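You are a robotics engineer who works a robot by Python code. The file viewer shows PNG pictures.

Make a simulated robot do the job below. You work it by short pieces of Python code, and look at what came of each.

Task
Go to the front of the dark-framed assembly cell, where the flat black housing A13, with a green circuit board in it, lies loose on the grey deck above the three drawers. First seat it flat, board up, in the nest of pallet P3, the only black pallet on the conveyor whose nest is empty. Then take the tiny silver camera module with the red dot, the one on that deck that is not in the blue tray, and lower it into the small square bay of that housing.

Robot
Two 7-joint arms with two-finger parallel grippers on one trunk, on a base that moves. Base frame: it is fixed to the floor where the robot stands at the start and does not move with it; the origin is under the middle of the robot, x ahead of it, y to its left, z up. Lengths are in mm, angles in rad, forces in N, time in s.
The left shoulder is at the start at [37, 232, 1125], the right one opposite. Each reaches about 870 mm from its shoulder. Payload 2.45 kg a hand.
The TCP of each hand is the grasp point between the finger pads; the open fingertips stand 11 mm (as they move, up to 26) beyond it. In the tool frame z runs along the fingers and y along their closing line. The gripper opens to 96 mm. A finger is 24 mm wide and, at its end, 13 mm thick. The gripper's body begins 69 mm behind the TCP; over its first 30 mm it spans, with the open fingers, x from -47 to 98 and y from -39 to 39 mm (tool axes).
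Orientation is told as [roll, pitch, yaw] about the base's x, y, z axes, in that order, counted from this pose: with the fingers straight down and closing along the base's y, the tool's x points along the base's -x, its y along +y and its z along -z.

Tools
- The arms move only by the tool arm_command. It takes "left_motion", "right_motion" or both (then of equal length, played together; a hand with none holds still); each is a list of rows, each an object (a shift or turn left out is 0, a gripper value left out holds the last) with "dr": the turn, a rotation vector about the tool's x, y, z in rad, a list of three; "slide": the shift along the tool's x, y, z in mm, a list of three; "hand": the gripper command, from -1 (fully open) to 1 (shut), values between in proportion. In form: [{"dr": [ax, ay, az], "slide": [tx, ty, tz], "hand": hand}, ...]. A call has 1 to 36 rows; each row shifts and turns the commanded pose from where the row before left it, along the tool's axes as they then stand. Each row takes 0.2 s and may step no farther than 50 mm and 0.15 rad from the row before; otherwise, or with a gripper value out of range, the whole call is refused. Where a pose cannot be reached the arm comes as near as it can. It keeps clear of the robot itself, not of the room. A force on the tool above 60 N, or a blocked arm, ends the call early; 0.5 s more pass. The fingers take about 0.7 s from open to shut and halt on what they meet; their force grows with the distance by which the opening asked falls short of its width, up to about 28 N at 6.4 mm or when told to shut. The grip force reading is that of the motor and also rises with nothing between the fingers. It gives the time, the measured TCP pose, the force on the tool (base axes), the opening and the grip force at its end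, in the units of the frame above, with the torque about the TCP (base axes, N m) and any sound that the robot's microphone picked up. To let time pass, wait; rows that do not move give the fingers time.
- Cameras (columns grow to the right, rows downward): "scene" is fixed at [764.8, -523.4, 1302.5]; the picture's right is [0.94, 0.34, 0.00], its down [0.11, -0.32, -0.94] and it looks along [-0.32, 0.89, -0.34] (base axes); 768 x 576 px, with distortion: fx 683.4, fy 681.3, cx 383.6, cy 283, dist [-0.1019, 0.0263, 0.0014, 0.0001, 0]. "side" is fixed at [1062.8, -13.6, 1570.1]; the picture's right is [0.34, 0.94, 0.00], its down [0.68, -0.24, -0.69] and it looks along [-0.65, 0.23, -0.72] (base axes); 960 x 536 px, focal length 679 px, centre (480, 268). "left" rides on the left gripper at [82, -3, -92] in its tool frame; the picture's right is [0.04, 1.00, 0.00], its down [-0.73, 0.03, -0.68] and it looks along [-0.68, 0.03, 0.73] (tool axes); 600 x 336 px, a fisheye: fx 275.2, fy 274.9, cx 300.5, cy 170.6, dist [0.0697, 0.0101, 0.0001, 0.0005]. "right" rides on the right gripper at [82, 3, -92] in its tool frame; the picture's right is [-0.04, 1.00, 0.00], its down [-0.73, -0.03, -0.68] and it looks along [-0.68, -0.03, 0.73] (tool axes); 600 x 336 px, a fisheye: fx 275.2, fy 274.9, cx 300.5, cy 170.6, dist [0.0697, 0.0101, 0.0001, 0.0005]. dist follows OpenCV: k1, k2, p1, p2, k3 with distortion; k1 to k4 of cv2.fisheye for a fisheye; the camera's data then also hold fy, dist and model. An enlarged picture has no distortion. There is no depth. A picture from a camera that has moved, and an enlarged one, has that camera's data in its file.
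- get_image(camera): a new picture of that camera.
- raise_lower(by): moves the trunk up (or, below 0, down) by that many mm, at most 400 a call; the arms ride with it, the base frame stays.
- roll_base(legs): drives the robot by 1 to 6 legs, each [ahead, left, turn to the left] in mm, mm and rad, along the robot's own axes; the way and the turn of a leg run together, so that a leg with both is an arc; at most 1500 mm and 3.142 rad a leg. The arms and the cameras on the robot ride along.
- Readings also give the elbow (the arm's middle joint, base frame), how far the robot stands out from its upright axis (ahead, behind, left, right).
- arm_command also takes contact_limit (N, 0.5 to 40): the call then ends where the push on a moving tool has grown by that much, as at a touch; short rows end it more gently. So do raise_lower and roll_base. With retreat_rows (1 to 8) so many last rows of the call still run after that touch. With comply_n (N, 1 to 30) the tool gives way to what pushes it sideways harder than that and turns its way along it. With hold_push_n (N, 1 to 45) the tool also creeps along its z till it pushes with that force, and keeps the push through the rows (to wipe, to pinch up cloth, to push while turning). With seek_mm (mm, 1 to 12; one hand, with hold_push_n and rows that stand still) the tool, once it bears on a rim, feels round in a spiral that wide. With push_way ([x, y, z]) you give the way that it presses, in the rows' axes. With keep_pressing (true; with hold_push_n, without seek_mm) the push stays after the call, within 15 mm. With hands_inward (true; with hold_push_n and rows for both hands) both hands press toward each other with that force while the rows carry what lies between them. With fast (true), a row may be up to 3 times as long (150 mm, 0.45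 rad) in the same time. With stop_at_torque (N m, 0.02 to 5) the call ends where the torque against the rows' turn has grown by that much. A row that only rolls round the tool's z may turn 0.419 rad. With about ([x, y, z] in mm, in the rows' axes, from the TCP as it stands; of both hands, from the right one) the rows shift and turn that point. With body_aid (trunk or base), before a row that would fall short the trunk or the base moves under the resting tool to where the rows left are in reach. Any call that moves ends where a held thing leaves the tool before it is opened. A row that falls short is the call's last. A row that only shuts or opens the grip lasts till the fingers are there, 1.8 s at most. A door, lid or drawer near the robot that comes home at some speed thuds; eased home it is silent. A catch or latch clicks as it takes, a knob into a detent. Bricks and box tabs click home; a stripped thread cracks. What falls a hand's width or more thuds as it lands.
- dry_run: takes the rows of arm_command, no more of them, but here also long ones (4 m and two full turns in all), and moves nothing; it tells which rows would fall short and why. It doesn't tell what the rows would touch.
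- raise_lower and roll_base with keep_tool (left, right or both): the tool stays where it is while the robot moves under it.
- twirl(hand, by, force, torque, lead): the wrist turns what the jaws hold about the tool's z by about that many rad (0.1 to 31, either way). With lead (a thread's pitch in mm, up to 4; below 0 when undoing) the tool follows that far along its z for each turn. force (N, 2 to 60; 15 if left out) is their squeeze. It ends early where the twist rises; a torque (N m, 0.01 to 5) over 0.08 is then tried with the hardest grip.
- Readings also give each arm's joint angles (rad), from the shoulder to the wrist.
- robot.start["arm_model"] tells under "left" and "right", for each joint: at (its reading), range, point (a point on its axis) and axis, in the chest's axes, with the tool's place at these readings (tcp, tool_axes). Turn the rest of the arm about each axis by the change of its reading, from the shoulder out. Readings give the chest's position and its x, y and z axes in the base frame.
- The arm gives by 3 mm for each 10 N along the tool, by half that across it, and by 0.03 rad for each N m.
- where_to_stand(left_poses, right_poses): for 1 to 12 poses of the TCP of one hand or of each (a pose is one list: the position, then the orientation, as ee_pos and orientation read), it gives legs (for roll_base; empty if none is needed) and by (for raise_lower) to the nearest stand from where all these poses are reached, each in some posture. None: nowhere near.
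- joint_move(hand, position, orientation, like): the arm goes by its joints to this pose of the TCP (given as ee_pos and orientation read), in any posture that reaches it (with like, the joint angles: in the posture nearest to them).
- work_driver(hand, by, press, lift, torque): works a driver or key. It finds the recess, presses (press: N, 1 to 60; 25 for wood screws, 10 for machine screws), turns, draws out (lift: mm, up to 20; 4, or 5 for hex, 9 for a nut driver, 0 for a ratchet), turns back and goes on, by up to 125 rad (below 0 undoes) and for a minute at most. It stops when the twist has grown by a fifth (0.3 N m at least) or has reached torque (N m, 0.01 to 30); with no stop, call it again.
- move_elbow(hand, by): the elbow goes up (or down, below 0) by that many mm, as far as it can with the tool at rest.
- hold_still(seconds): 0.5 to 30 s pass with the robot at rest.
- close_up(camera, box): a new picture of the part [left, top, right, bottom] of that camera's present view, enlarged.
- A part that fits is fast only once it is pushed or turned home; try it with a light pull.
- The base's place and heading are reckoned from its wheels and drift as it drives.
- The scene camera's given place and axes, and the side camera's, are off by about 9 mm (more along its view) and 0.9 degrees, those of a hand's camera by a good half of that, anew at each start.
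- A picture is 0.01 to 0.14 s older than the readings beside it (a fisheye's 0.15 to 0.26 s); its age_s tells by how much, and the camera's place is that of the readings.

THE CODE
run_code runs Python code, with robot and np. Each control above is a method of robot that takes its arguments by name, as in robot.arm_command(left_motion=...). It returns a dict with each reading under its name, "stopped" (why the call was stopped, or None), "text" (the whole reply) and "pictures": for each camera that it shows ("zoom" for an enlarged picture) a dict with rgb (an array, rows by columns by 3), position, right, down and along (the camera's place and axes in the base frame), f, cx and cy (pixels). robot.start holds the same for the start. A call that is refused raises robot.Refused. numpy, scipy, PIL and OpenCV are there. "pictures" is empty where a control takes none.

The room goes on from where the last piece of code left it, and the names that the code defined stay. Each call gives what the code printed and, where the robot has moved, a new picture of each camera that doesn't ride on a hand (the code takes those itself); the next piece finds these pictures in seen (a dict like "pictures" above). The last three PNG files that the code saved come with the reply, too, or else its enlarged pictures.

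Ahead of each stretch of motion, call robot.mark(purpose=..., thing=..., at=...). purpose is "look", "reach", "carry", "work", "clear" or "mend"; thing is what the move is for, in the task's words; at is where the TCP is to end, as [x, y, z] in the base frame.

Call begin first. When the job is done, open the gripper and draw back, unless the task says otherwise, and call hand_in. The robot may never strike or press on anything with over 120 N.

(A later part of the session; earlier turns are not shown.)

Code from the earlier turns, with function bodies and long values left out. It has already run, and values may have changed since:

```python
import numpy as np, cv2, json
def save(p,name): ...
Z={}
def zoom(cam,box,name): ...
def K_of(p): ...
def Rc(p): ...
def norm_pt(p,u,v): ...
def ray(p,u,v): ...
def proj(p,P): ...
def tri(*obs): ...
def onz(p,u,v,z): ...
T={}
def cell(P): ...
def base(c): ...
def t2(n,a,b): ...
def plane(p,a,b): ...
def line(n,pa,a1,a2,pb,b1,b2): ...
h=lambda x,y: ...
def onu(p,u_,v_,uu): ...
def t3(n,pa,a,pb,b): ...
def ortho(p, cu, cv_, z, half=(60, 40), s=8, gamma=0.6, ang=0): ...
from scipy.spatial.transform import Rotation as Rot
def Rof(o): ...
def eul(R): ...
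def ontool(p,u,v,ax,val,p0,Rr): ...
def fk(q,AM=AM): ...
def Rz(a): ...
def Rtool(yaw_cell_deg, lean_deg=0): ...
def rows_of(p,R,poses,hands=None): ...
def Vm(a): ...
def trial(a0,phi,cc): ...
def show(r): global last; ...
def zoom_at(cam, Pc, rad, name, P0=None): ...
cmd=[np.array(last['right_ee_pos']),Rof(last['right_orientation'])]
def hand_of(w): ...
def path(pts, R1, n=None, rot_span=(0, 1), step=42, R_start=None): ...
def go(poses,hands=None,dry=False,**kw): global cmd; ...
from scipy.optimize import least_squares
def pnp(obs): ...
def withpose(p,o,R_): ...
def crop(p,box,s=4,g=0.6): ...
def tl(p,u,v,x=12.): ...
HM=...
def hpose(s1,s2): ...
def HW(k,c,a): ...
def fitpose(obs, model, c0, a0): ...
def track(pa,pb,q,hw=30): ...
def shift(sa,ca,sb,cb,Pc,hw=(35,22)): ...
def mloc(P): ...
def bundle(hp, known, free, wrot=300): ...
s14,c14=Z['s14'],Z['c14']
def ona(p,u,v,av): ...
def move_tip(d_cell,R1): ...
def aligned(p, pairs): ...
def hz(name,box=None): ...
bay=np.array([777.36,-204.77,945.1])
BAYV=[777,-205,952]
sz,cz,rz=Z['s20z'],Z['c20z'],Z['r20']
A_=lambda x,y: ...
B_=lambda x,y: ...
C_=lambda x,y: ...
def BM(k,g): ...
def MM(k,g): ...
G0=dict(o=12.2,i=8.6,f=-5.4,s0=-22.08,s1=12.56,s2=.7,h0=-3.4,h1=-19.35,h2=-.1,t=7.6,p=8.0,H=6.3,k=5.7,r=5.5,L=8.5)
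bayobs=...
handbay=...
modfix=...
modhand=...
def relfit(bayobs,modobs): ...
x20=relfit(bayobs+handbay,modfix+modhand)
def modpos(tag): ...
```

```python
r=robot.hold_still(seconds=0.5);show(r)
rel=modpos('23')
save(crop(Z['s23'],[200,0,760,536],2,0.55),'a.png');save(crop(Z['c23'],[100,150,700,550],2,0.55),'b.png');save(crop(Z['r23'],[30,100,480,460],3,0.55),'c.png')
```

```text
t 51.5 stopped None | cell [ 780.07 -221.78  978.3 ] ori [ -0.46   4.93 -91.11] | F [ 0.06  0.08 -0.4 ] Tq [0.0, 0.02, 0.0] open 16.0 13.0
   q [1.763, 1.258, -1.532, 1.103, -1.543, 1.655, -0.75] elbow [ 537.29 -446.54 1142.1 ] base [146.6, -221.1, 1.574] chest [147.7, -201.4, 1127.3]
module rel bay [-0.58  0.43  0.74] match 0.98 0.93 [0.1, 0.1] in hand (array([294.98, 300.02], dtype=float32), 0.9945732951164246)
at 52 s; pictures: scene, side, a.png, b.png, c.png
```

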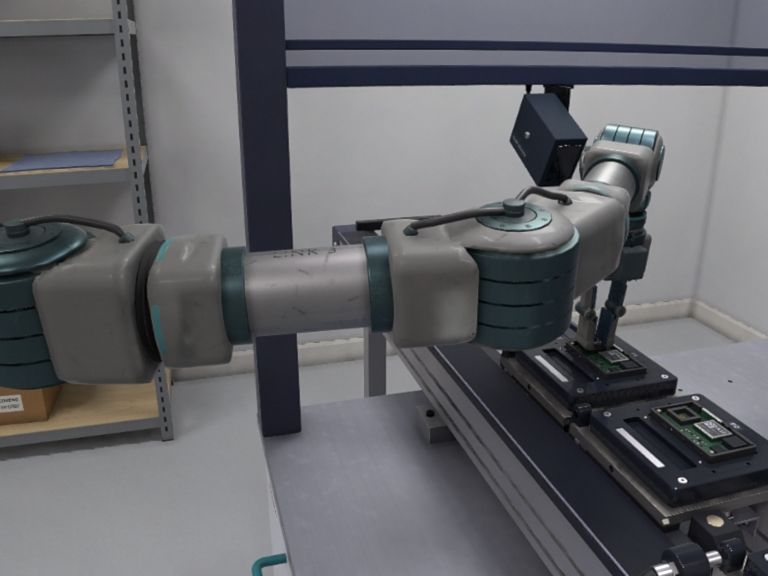

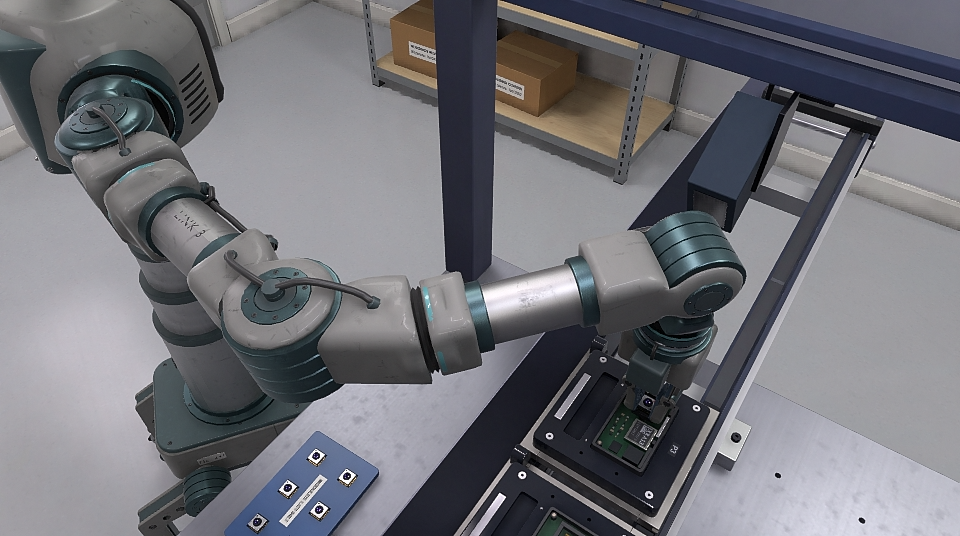

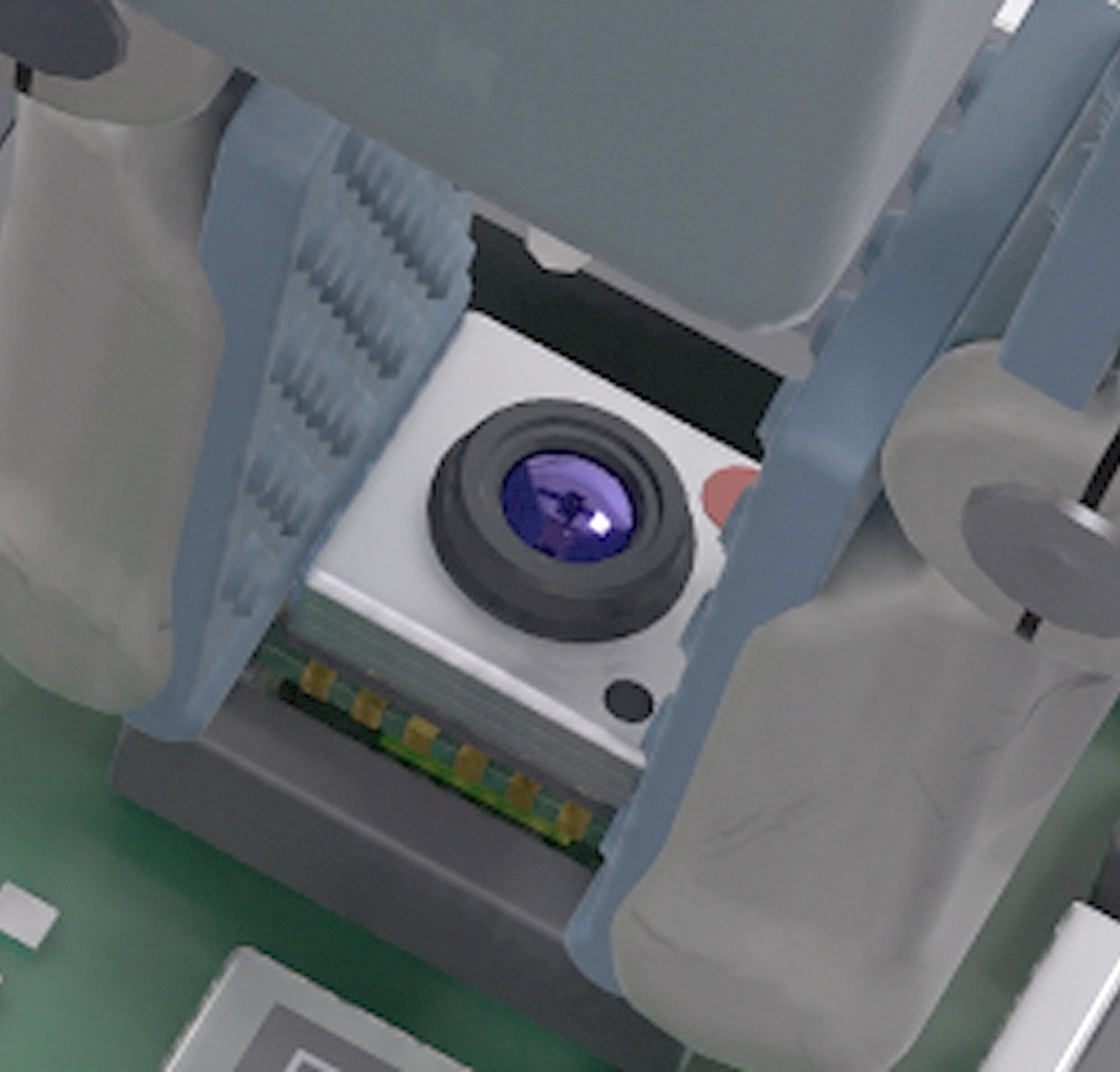

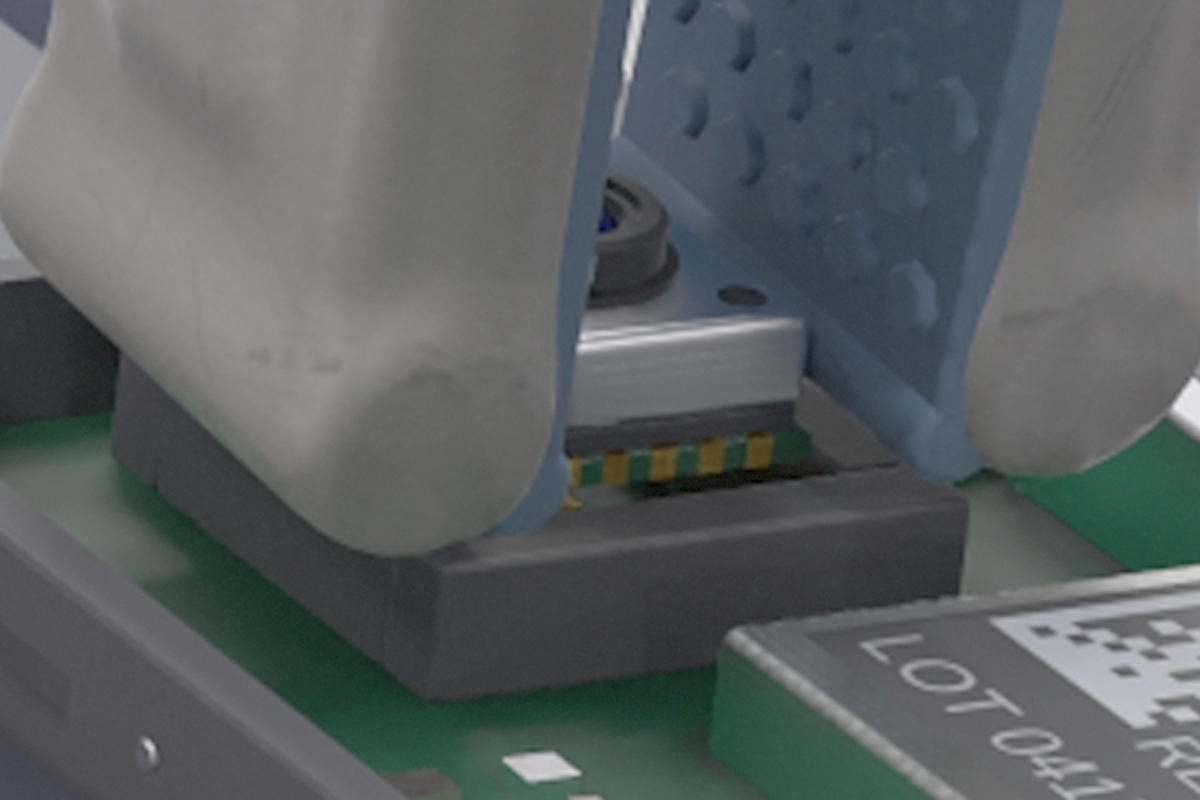

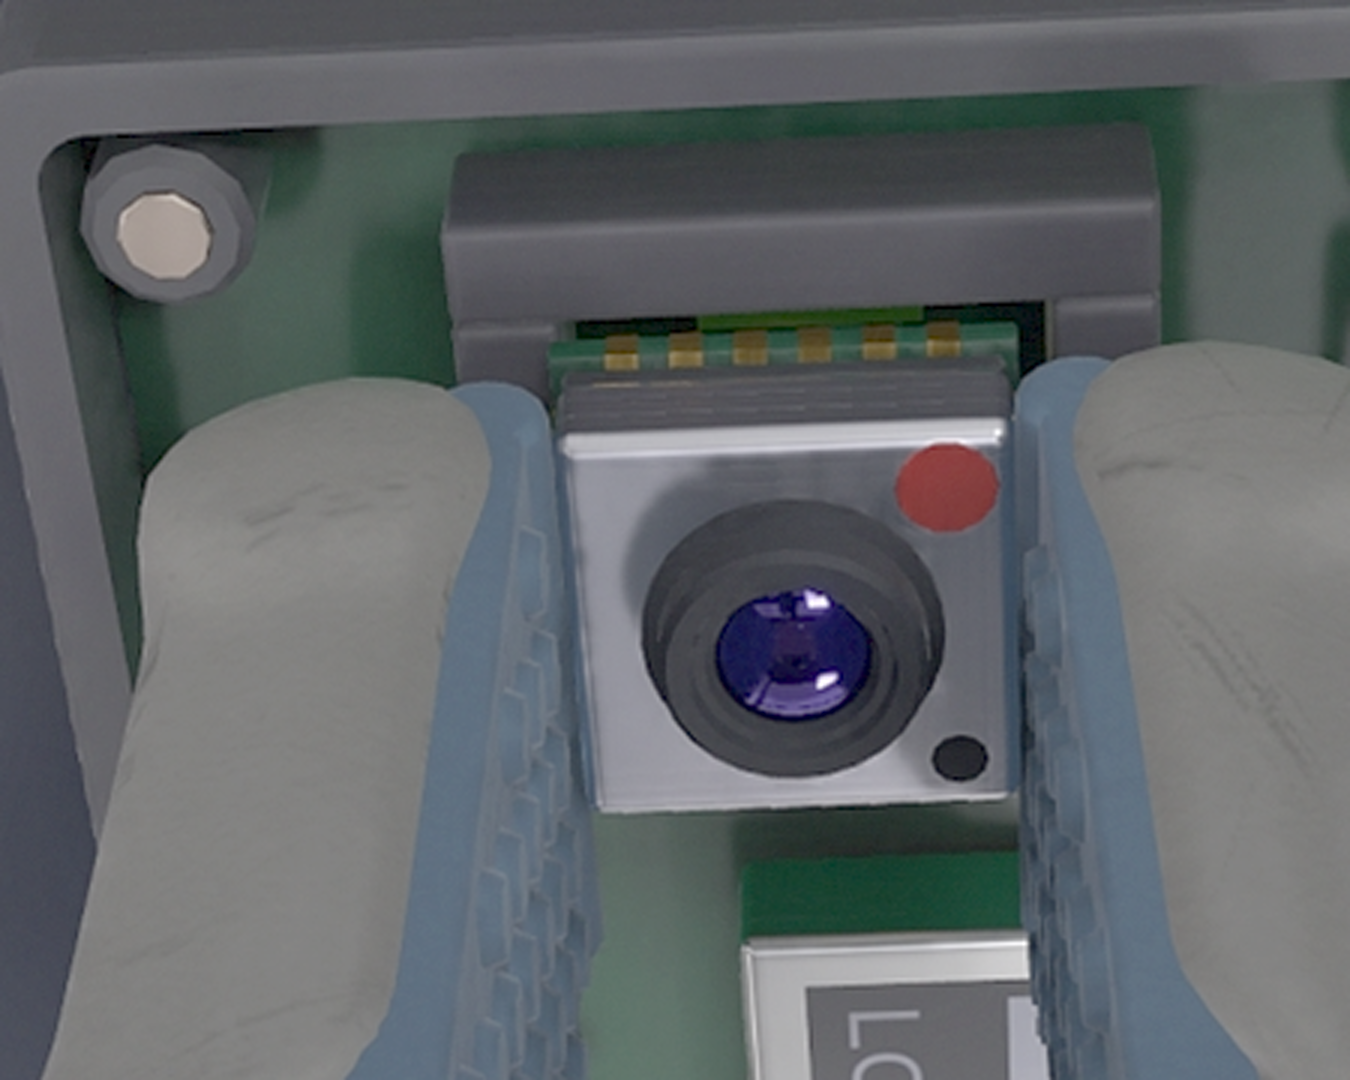

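```python
A2=lambda x,y:(Z['s23'],200+x/2-.25,y/2-.25);B2=lambda x,y:(Z['c23'],100+x/2-.25,150+y/2-.25);C2=lambda x,y:(Z['r23'],30+x/3-.33,100+y/3-.33)
hb=[('oBL',C2(443,237)),('oTL',C2(1159,201)),('iBL',C2(561,323)),('iTL',C2(1051,300)),('fBL',C2(455,157)),('fTL',C2(1149,124)),('screw',C2(164,235)),('shBL',C2(741,945))]
mf=[('ta',A2(305,577)),('td',A2(471,308)),('blk',A2(629,701)),('ring',A2(561,520)),('lens',A2(569,506)),('blk',B2(742,295)),('tb',B2(805,320)),('pb',B2(810,459))]
mh=[(k,(Z['r23'],u,v)) for k,(p,u,v) in modhand]
x23=relfit(bayobs+hb,mf+mh)
```

```text
module rel bay [-0.76  0.29  0.78] +- [0.08 0.11 0.15] rot deg [ 0.81  0.6  -0.15] rms 0.094
{'o': np.float64(12.23), 'i': np.float64(8.56), 'f': np.float64(-5.76), 's0': np.float64(-21.65), 's1': np.float64(12.73), 's2': np.float64(0.39), 'h0': np.float64(-3.86), 'h1': np.float64(-19.24), 'h2': np.float64(-0.45), 't': np.float64(7.5), 'p': np.float64(8.12), 'H': np.float64(6.38), 'k': np.float64(5.62), 'r': np.float64(5.44), 'L': np.float64(8.21)}
at 52 s; pictures: none, as the robot has not moved
```

```python
t_=cmd[0]+base([0.55,-0.3,-0.15])
r=go([(t_,cmd[1])]*2)
rel=modpos('24')+[-0.14,-0.1,0];print(rel)
```

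```text
t 52.4 stopped None | cell [ 780.41 -221.65  978.1 ] ori [ -0.23   4.18 -91.11] | F [ 0.72  0.83 -0.4 ] Tq [0.01, -0.02, 0.04] open 16.0 13.3
   q [1.763, 1.255, -1.534, 1.103, -1.552, 1.658, -0.747] elbow [ 535.34 -442.06 1141.9 ] base [146.6, -221.1, 1.574] chest [147.7, -201.4, 1127.3]
   rows 2 cmd [ 779.71 -223.18  977.88] ["right joints allow a turn about the tool's z of: [3.665, -2.094]"]
module rel bay [ 0.08 -0.25  0.59] match 0.97 0.94 [0.1, 0.1] in hand (array([295.02, 300.09], dtype=float32), 0.9911438226699829)
[-0.06 -0.35  0.59]
at 52 s; pictures: scene, side, s24.png, c24.png, r24.png
```

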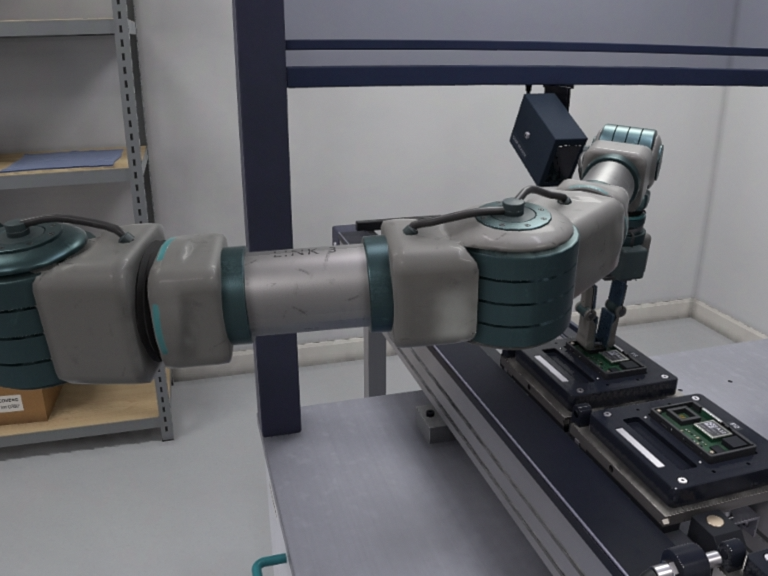

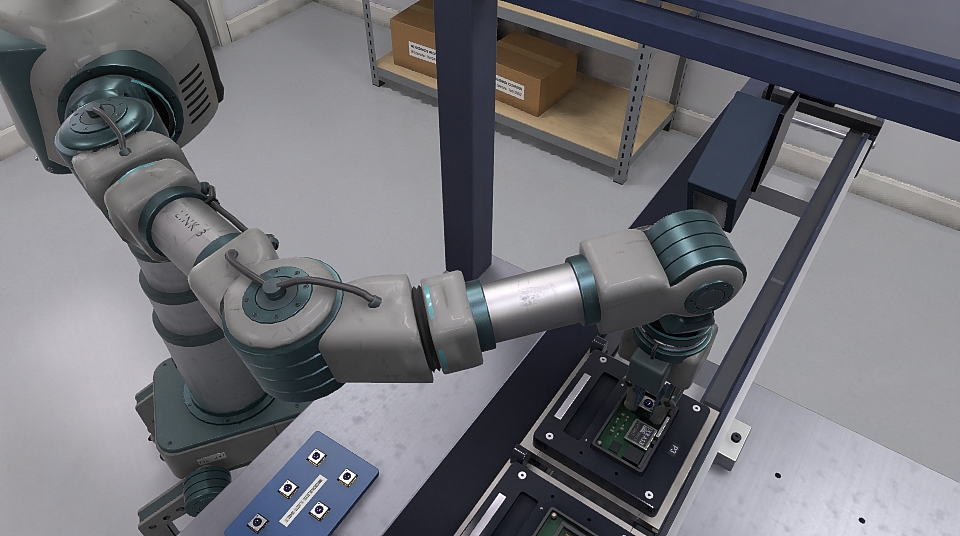

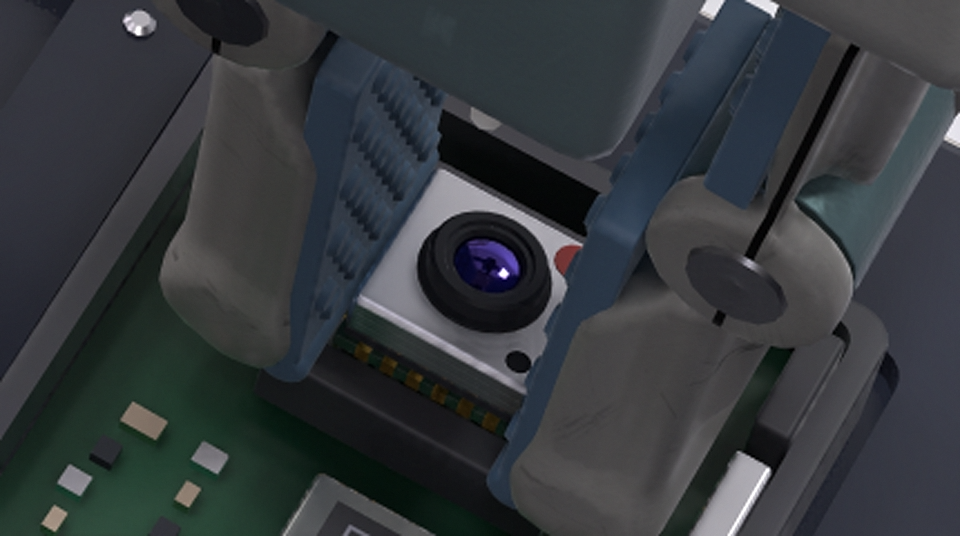

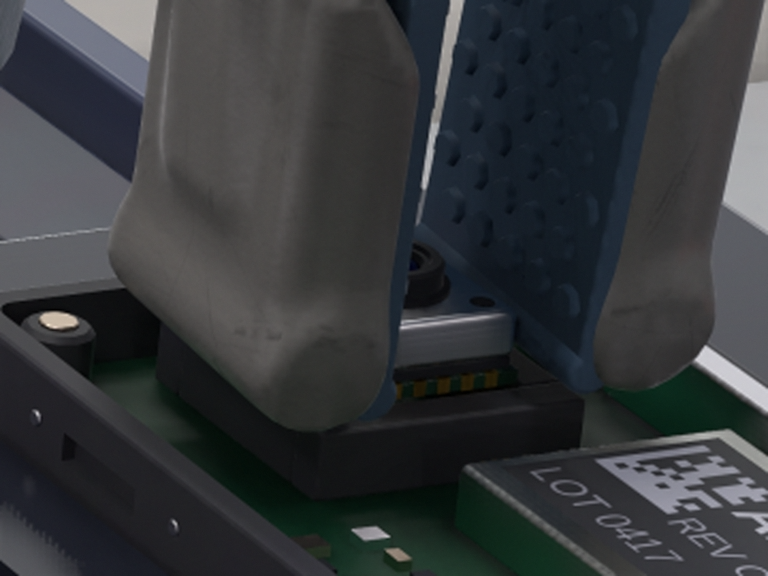

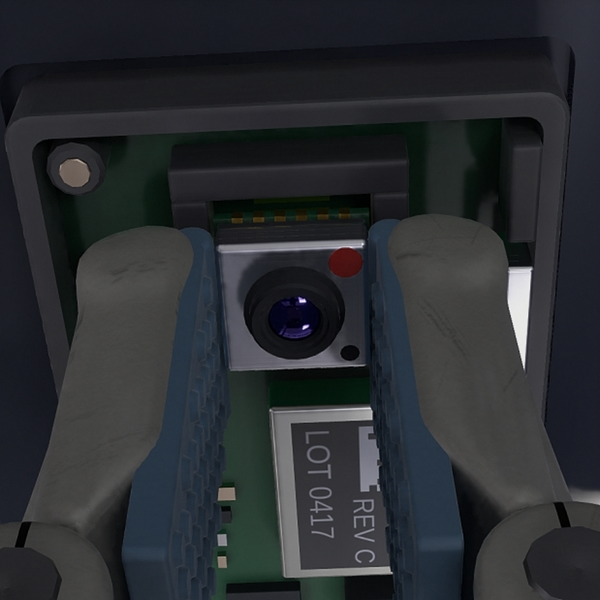

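```python
ps=[(cmd[0]+base([0.05,0.15,0])+base([0,0,-3.0])*(i+1)/6,cmd[1]) for i in range(6)]
r=go(ps,contact_limit=2.0)
try: rel=modpos('25')+[-0.14,-0.1,0];print(rel)
except Exception as e: print(e)
```

```text
t 54.0 stopped stopped in row 6 (right hand): the force on the tool changed by as much as was asked; the commanded pose now lies on the row's line, as far along as the tool got | cell [ 779.86 -222.24  976.3 ] ori [ -0.23   4.18 -91.11] | F [-0.41 -0.57 -0.4 ] Tq [-0.02, -0.01, 0.0] open 16.0 13.0
   q [1.758, 1.255, -1.536, 1.103, -1.55, 1.653, -0.749] elbow [ 535.34 -442.06 1141.9 ] base [146.6, -221.1, 1.574] chest [147.6, -201.4, 1127.3]
   rows 6 cmd [ 779.86 -222.24  976.3 ] ["right joints allow a turn about the tool's z of: [3.665, -2.094]", "stopped in row 6 (right hand): the force on the tool changed by as much as was asked; the commanded pose now lies on the row's line, as far along as the tool got"]
module rel bay [ 0.09  0.25 -1.64] match 0.96 0.86 [0.1, 0.1] in hand (array([295.03, 300.07], dtype=float32), 0.9891265630722046)
[-0.05  0.15 -1.64]
at 54 s; pictures: scene, side, s25.png, c25.png, r25.png
```

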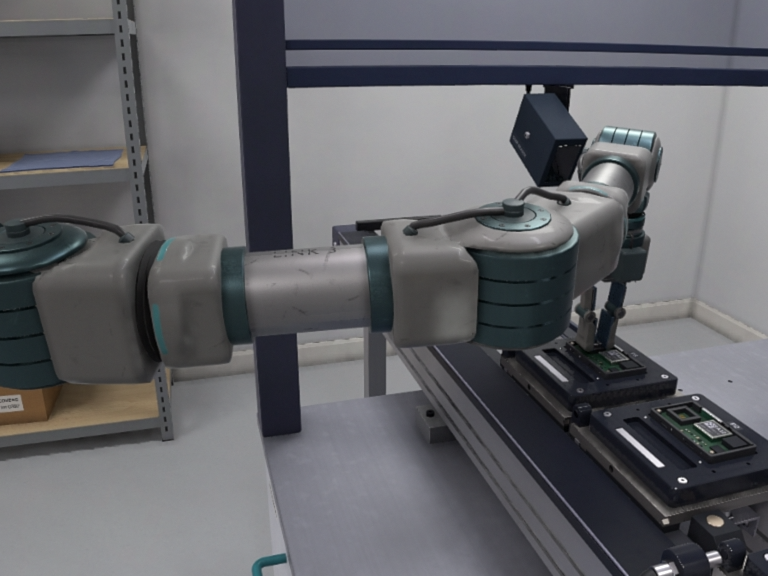

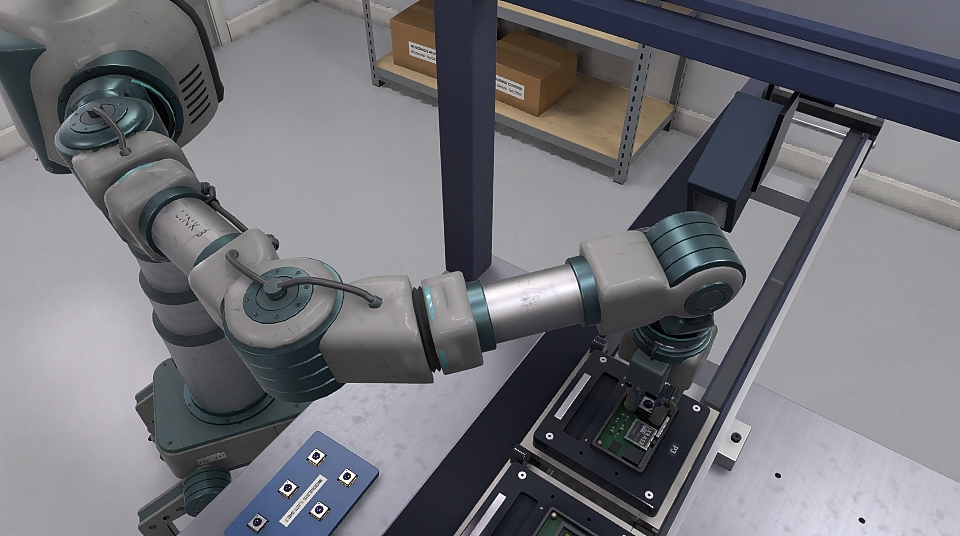

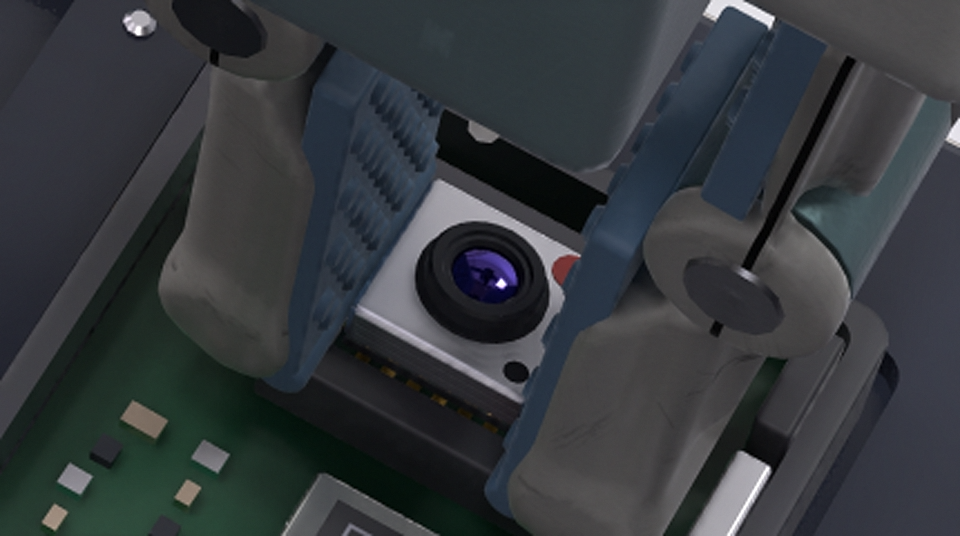

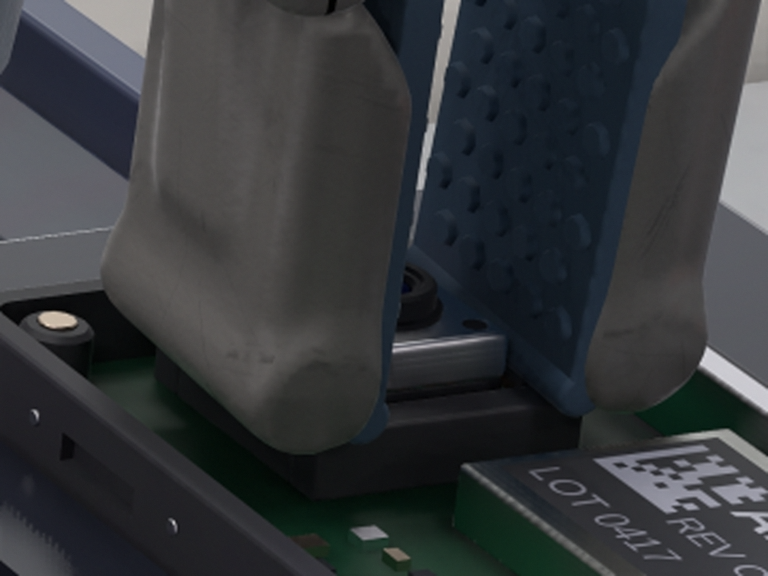

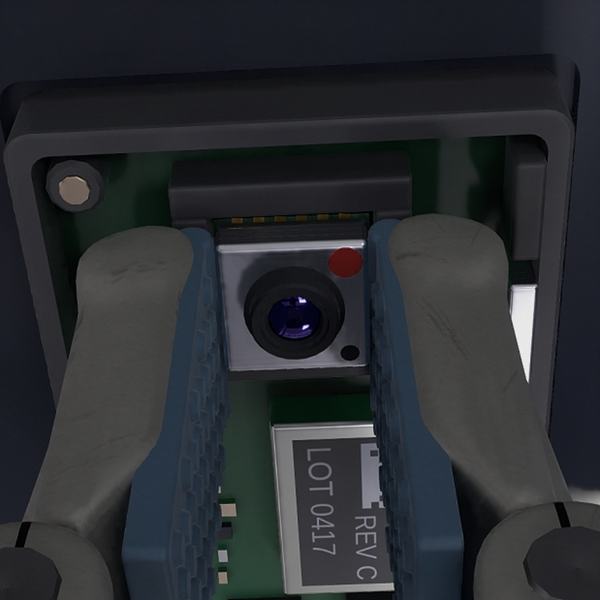

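```python
robot.mark(purpose='clear',thing='camera module',at=[float(x) for x in base([560,-300,1040])])
r=go([(cmd[0],cmd[1])]*3,[hand_of(16.8),hand_of(20.5),None])
zoom_at('side',BAYV,22,'s26');zoom_at('scene',BAYV,22,'c26');hz('r26');
```

```text
t 55.0 stopped None | cell [ 779.82 -222.46  976.8 ] ori [ -0.11   4.76 -91.05] | F [0.5  0.87 1.9 ] Tq [0.03, -0.04, -0.02] open 20.6 0.1
   q [1.758, 1.26, -1.532, 1.105, -1.546, 1.648, -0.749] elbow [ 536.81 -446.69 1142.6 ] base [146.6, -221.1, 1.574] chest [147.3, -201.5, 1127.3]
   rows 3 cmd [ 779.86 -222.24  976.3 ] ["right joints allow a turn about the tool's z of: [3.665, -2.094]"]
at 55 s; pictures: scene, side, s26.png, c26.png, r26.png
```

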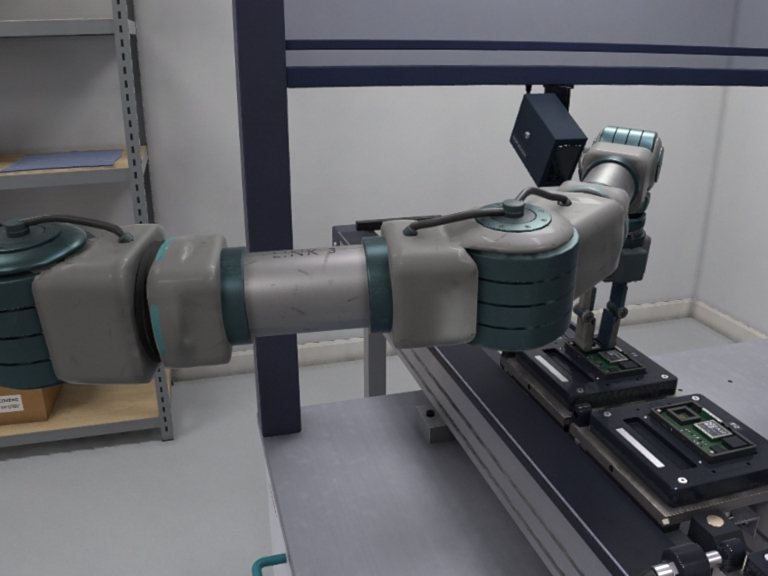

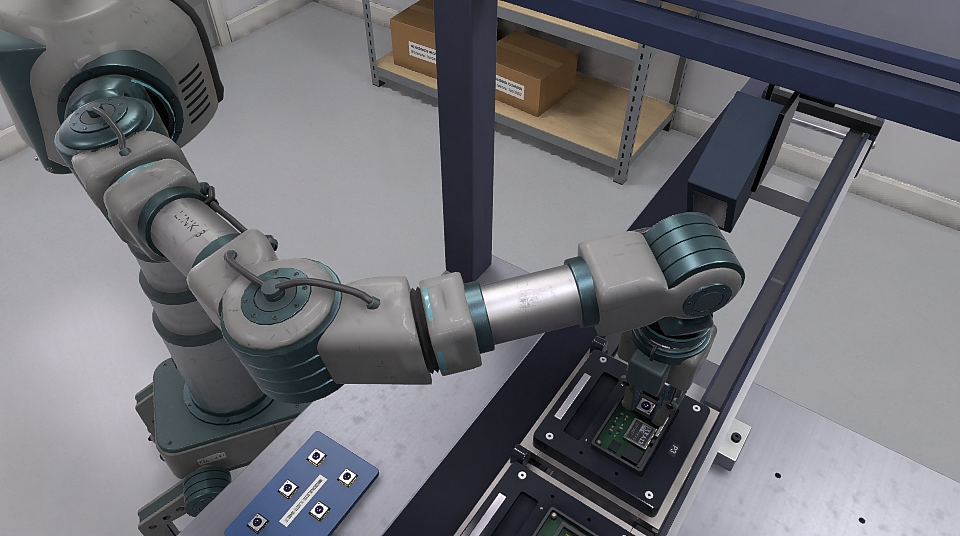

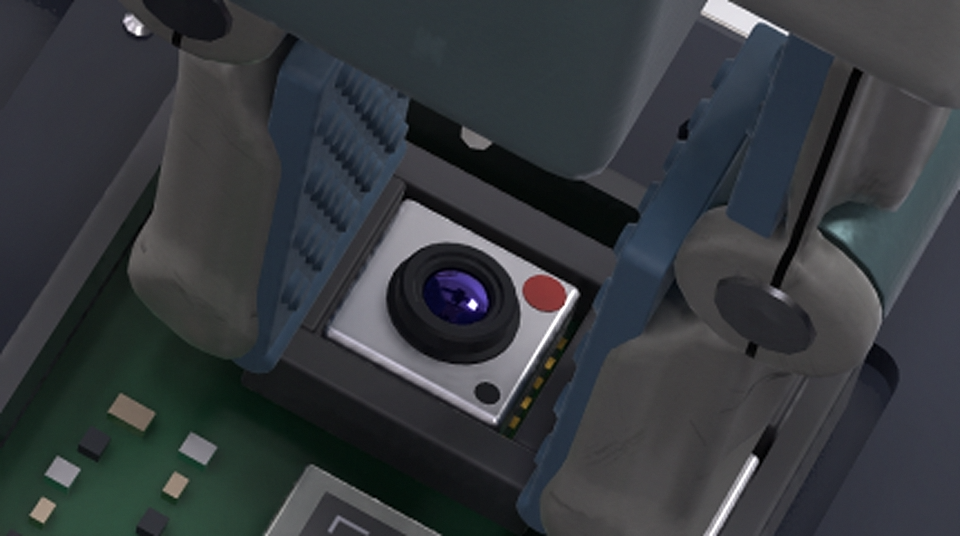

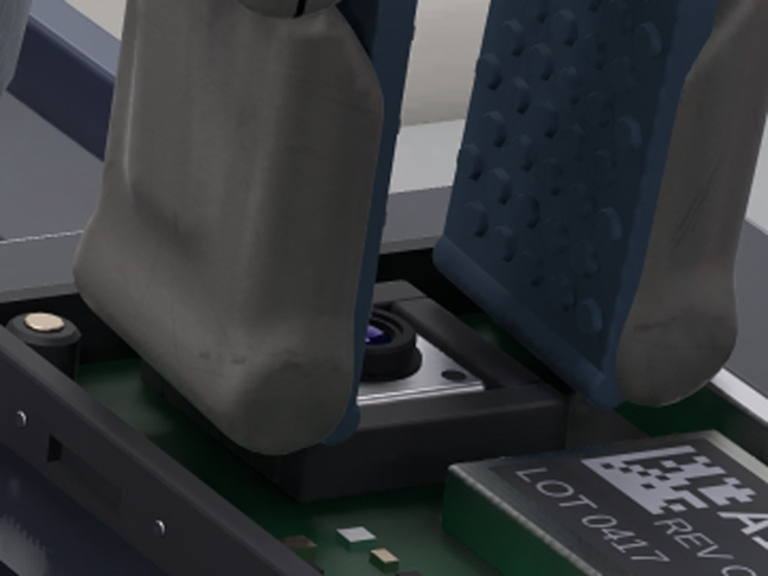

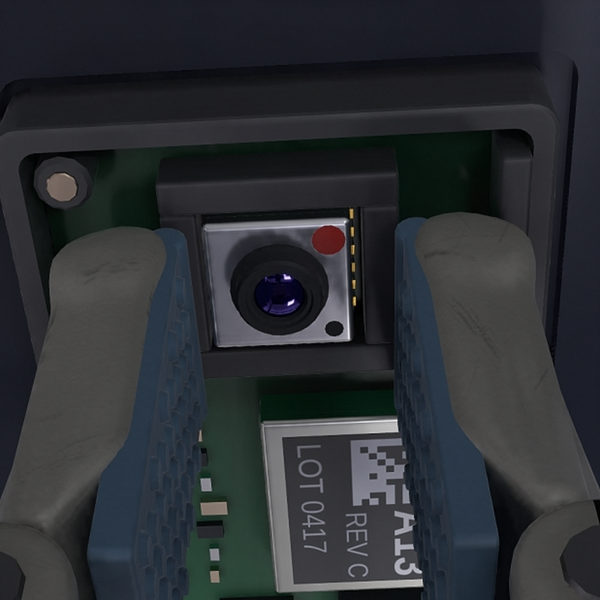

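```python
s26,c26,r26=Z['s26'],Z['c26'],Z['r26']
a=t3('blk','s26',(487,393),'c26',(453,375));b_=t3('shc','s26',(310,464),'c26',(446,466))
print('can top above shield',a[2]-b_[2],'module bottom above housing bottom',a[2]-6.35-934.77)
bo=[('oBR',(s26,252,351)),('fBR',(s26,241,383)),('iBL',(s26,399,178)),('iBR',(s26,303,329)),('shBL',(s26,310,464)),
    ('oTR',(c26,567,399)),('iTR',(c26,502,387)),('fBR',(c26,298,501)),('shBL',(c26,446,466)),('screw',(c26,44,322)),('oTL',(c26,401,281)),
    ('oBL',(r26,157,184)),('oTL',(r26,398,173)),('iBL',(r26,197,214)),('iTL',(r26,362,206)),('fBL',(r26,161,158)),('fTL',(r26,396,147)),('screw',(r26,61,187)),('shBL',(r26,260,423))]
mo=[('ta',(s26,326,333)),('tb',(s26,497,425)),('tc',(s26,580,292)),('td',(s26,409,199)),('blk',(s26,487,393)),('red',(s26,545,293)),('ring',(s26,453,302)),('blk',(c26,453,375)),('tb',(c26,484,387)),
    ('td',(r26,203,225)),('tc',(r26,348,219)),('tb',(r26,353,341)),('ta',(r26,215,347)),('red',(r26,328,240)),('blk',(r26,334,328.5)),('ring',(r26,279,290))]
x26=relfit(bo,mo)
```

```text
blk [757.31 285.13 945.52] [ 781.38 -210.37  945.52] [0.3, 0.3]
shc [757.75 269.34 944.41] [ 772.53 -223.45  944.41] [0.3, 0.3]
can top above shield 1.1019899702095017 module bottom above housing bottom 4.39551690814119
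module rel bay [-0.34 -0.33 -6.07] +- [0.09 0.12 0.32] rot deg [-0.09  0.37 -0.08] rms 0.129
{'o': np.float64(12.17), 'i': np.float64(8.68), 'f': np.float64(-5.82), 's0': np.float64(-21.72), 's1': np.float64(12.43), 's2': np.float64(0.46), 'h0': np.float64(-3.58), 'h1': np.float64(-19.25), 'h2': np.float64(-0.51), 't': np.float64(7.52), 'p': np.float64(8.0), 'H': np.float64(6.3), 'k': np.float64(5.63), 'r': np.float64(5.41), 'L': np.float64(8.5)}
at 55 s; pictures: none, as the robot has not moved
```

```python
c0=cell(cmd[0])
ps=path([base(c0+[0,-2,18]),base([745,-262,1000]),base([650,-285,1010]),base([560,-300,1040])],Rtool(-85,0),n=14,rot_span=(0.3,1))
n=len(ps);go(ps,dry=True)
print([cell(p).round(1).tolist() for p,_ in ps[:5]])
r=go(ps,[hand_of(20.5+75.5*np.clip((i-1)/6,0,1)) for i in range(n)])
zoom_at('side',[777,-231,945],58,'s27');zoom_at('scene',[777,-231,945],48,'c27');
```

```text
14 every row is in reach
[[779.0, -223.9, 983.4], [773.8, -230.4, 992.2], [763.3, -242.2, 997.0], [748.0, -254.6, 999.2], [728.0, -264.2, 1001.7]]
t 58.2 stopped None | cell [ 559.58 -300.02 1038.8 ] ori [ -0.11   0.52 -85.03] | F [-0.15 -0.38 -0.5 ] Tq [0.01, 0.0, 0.01] open 96.0 0.1
   q [1.829, 1.716, -1.34, 2.094, -1.381, 1.925, -0.293] elbow [ 467.74 -584.11 1129.4 ] base [146.6, -221.1, 1.574] chest [147.1, -202.2, 1126.8]
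   rows 14 cmd [ 560. -300. 1040.] ["right joints allow a turn about the tool's z of: [3.316, -2.618]"]
at 58 s; pictures: scene, side, s27.png, c27.png
```

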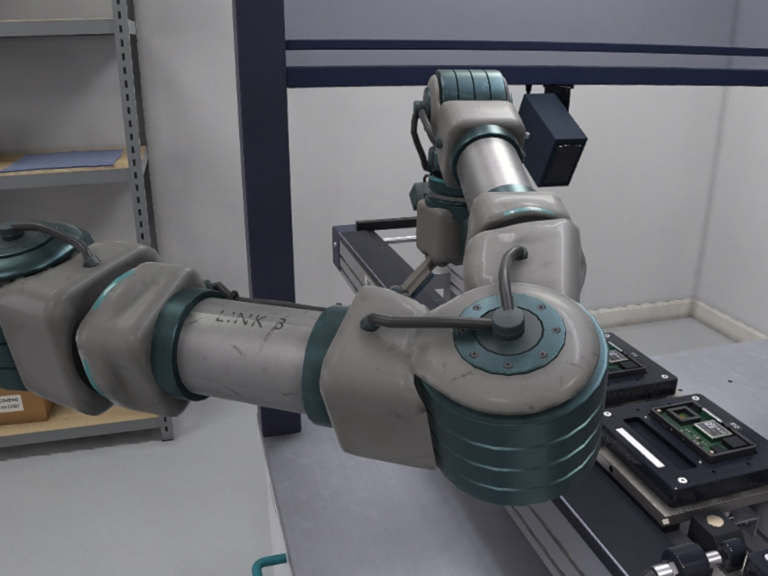

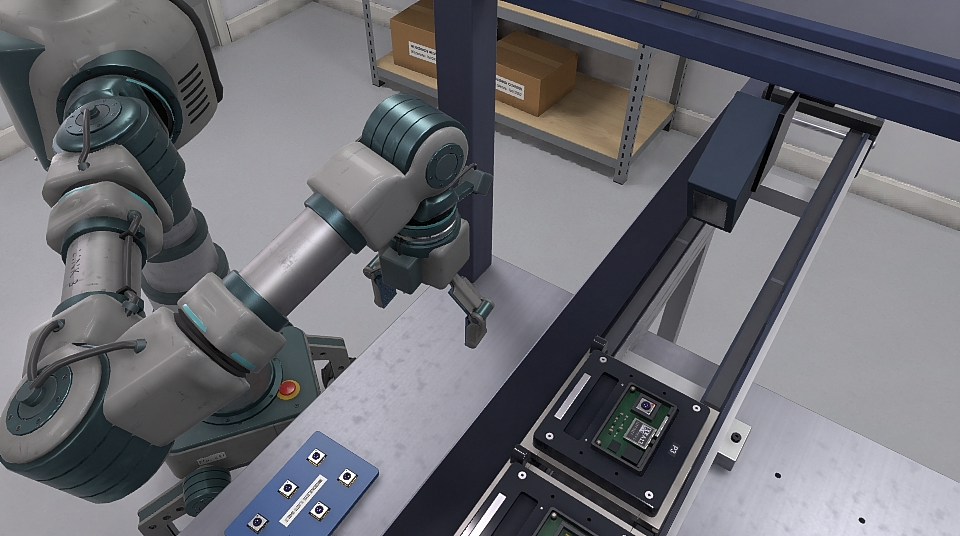

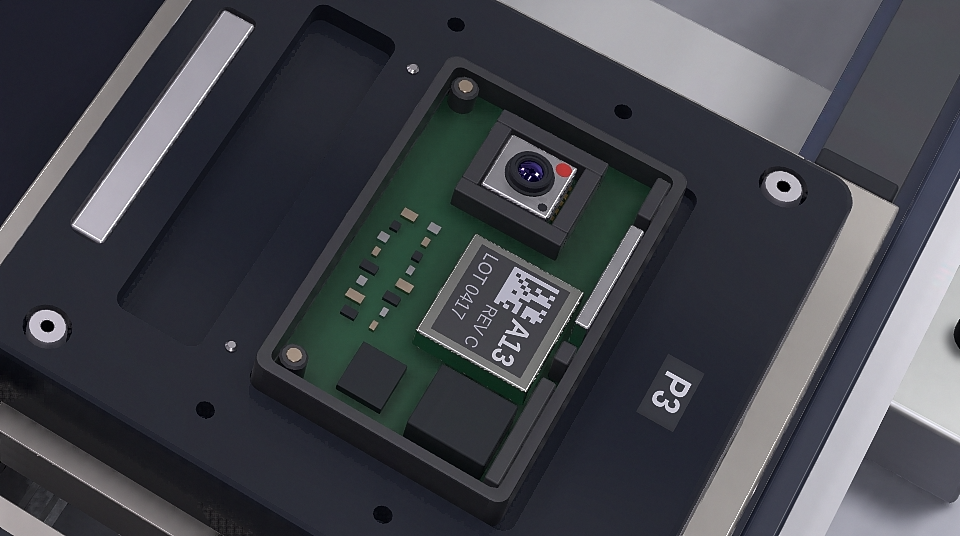

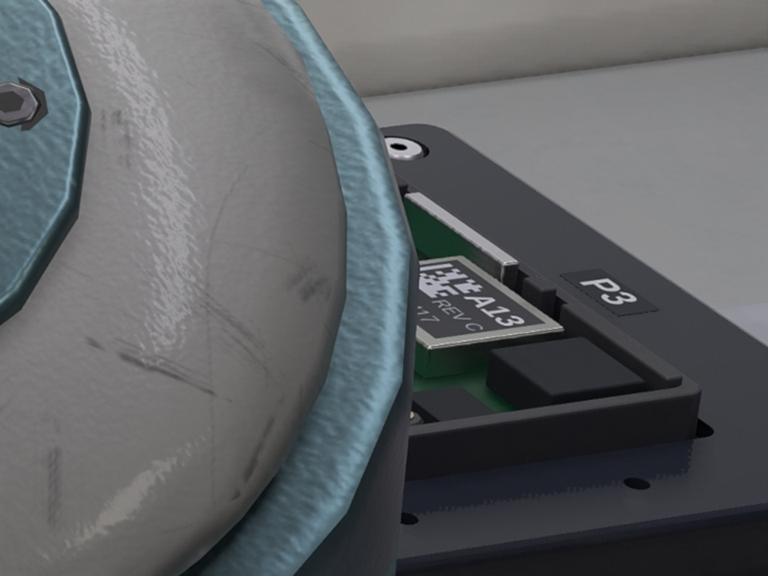

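```python
s27,c27=Z['s27'],Z['c27']
ob=[(s27,'h_screw2',294,354),(s27,'h_screw1',465.5,86.5),(s27,'sh_BL',476,234),(s27,'sh_TL',584,292),(s27,'sh_TR',526,392),(s27,'sh_BR',416,330),
    (c27,'sh_TL',463,256),(c27,'sh_TR',564,329),(c27,'sh_BR',428,348),(c26,'h_screw1',44,322),(c26,'sh_BL',446,466)]
fitpose(ob,HM,[777,-231,935],-90)
print('pallet screw now',cell(t3('chk','s27',(783.5,186),'c27',(399,146.5))),'at start',cell(T['p_s2']))
```

```text
pose [ 775.59 -231.63  934.83] tilt u,v / yaw deg [  0.02   0.04 -90.15] rms mm 0.23
chk [766.49 339.9  938.46] [ 820.8  -171.25  938.46] [0.5, 0.5]
pallet screw now [ 820.8  -171.25  938.46] at start [ 820.68 -171.15  938.34]
at 58 s; pictures: none, as the robot has not moved
```

Request:
hand_in()

```text
Handed in.
```

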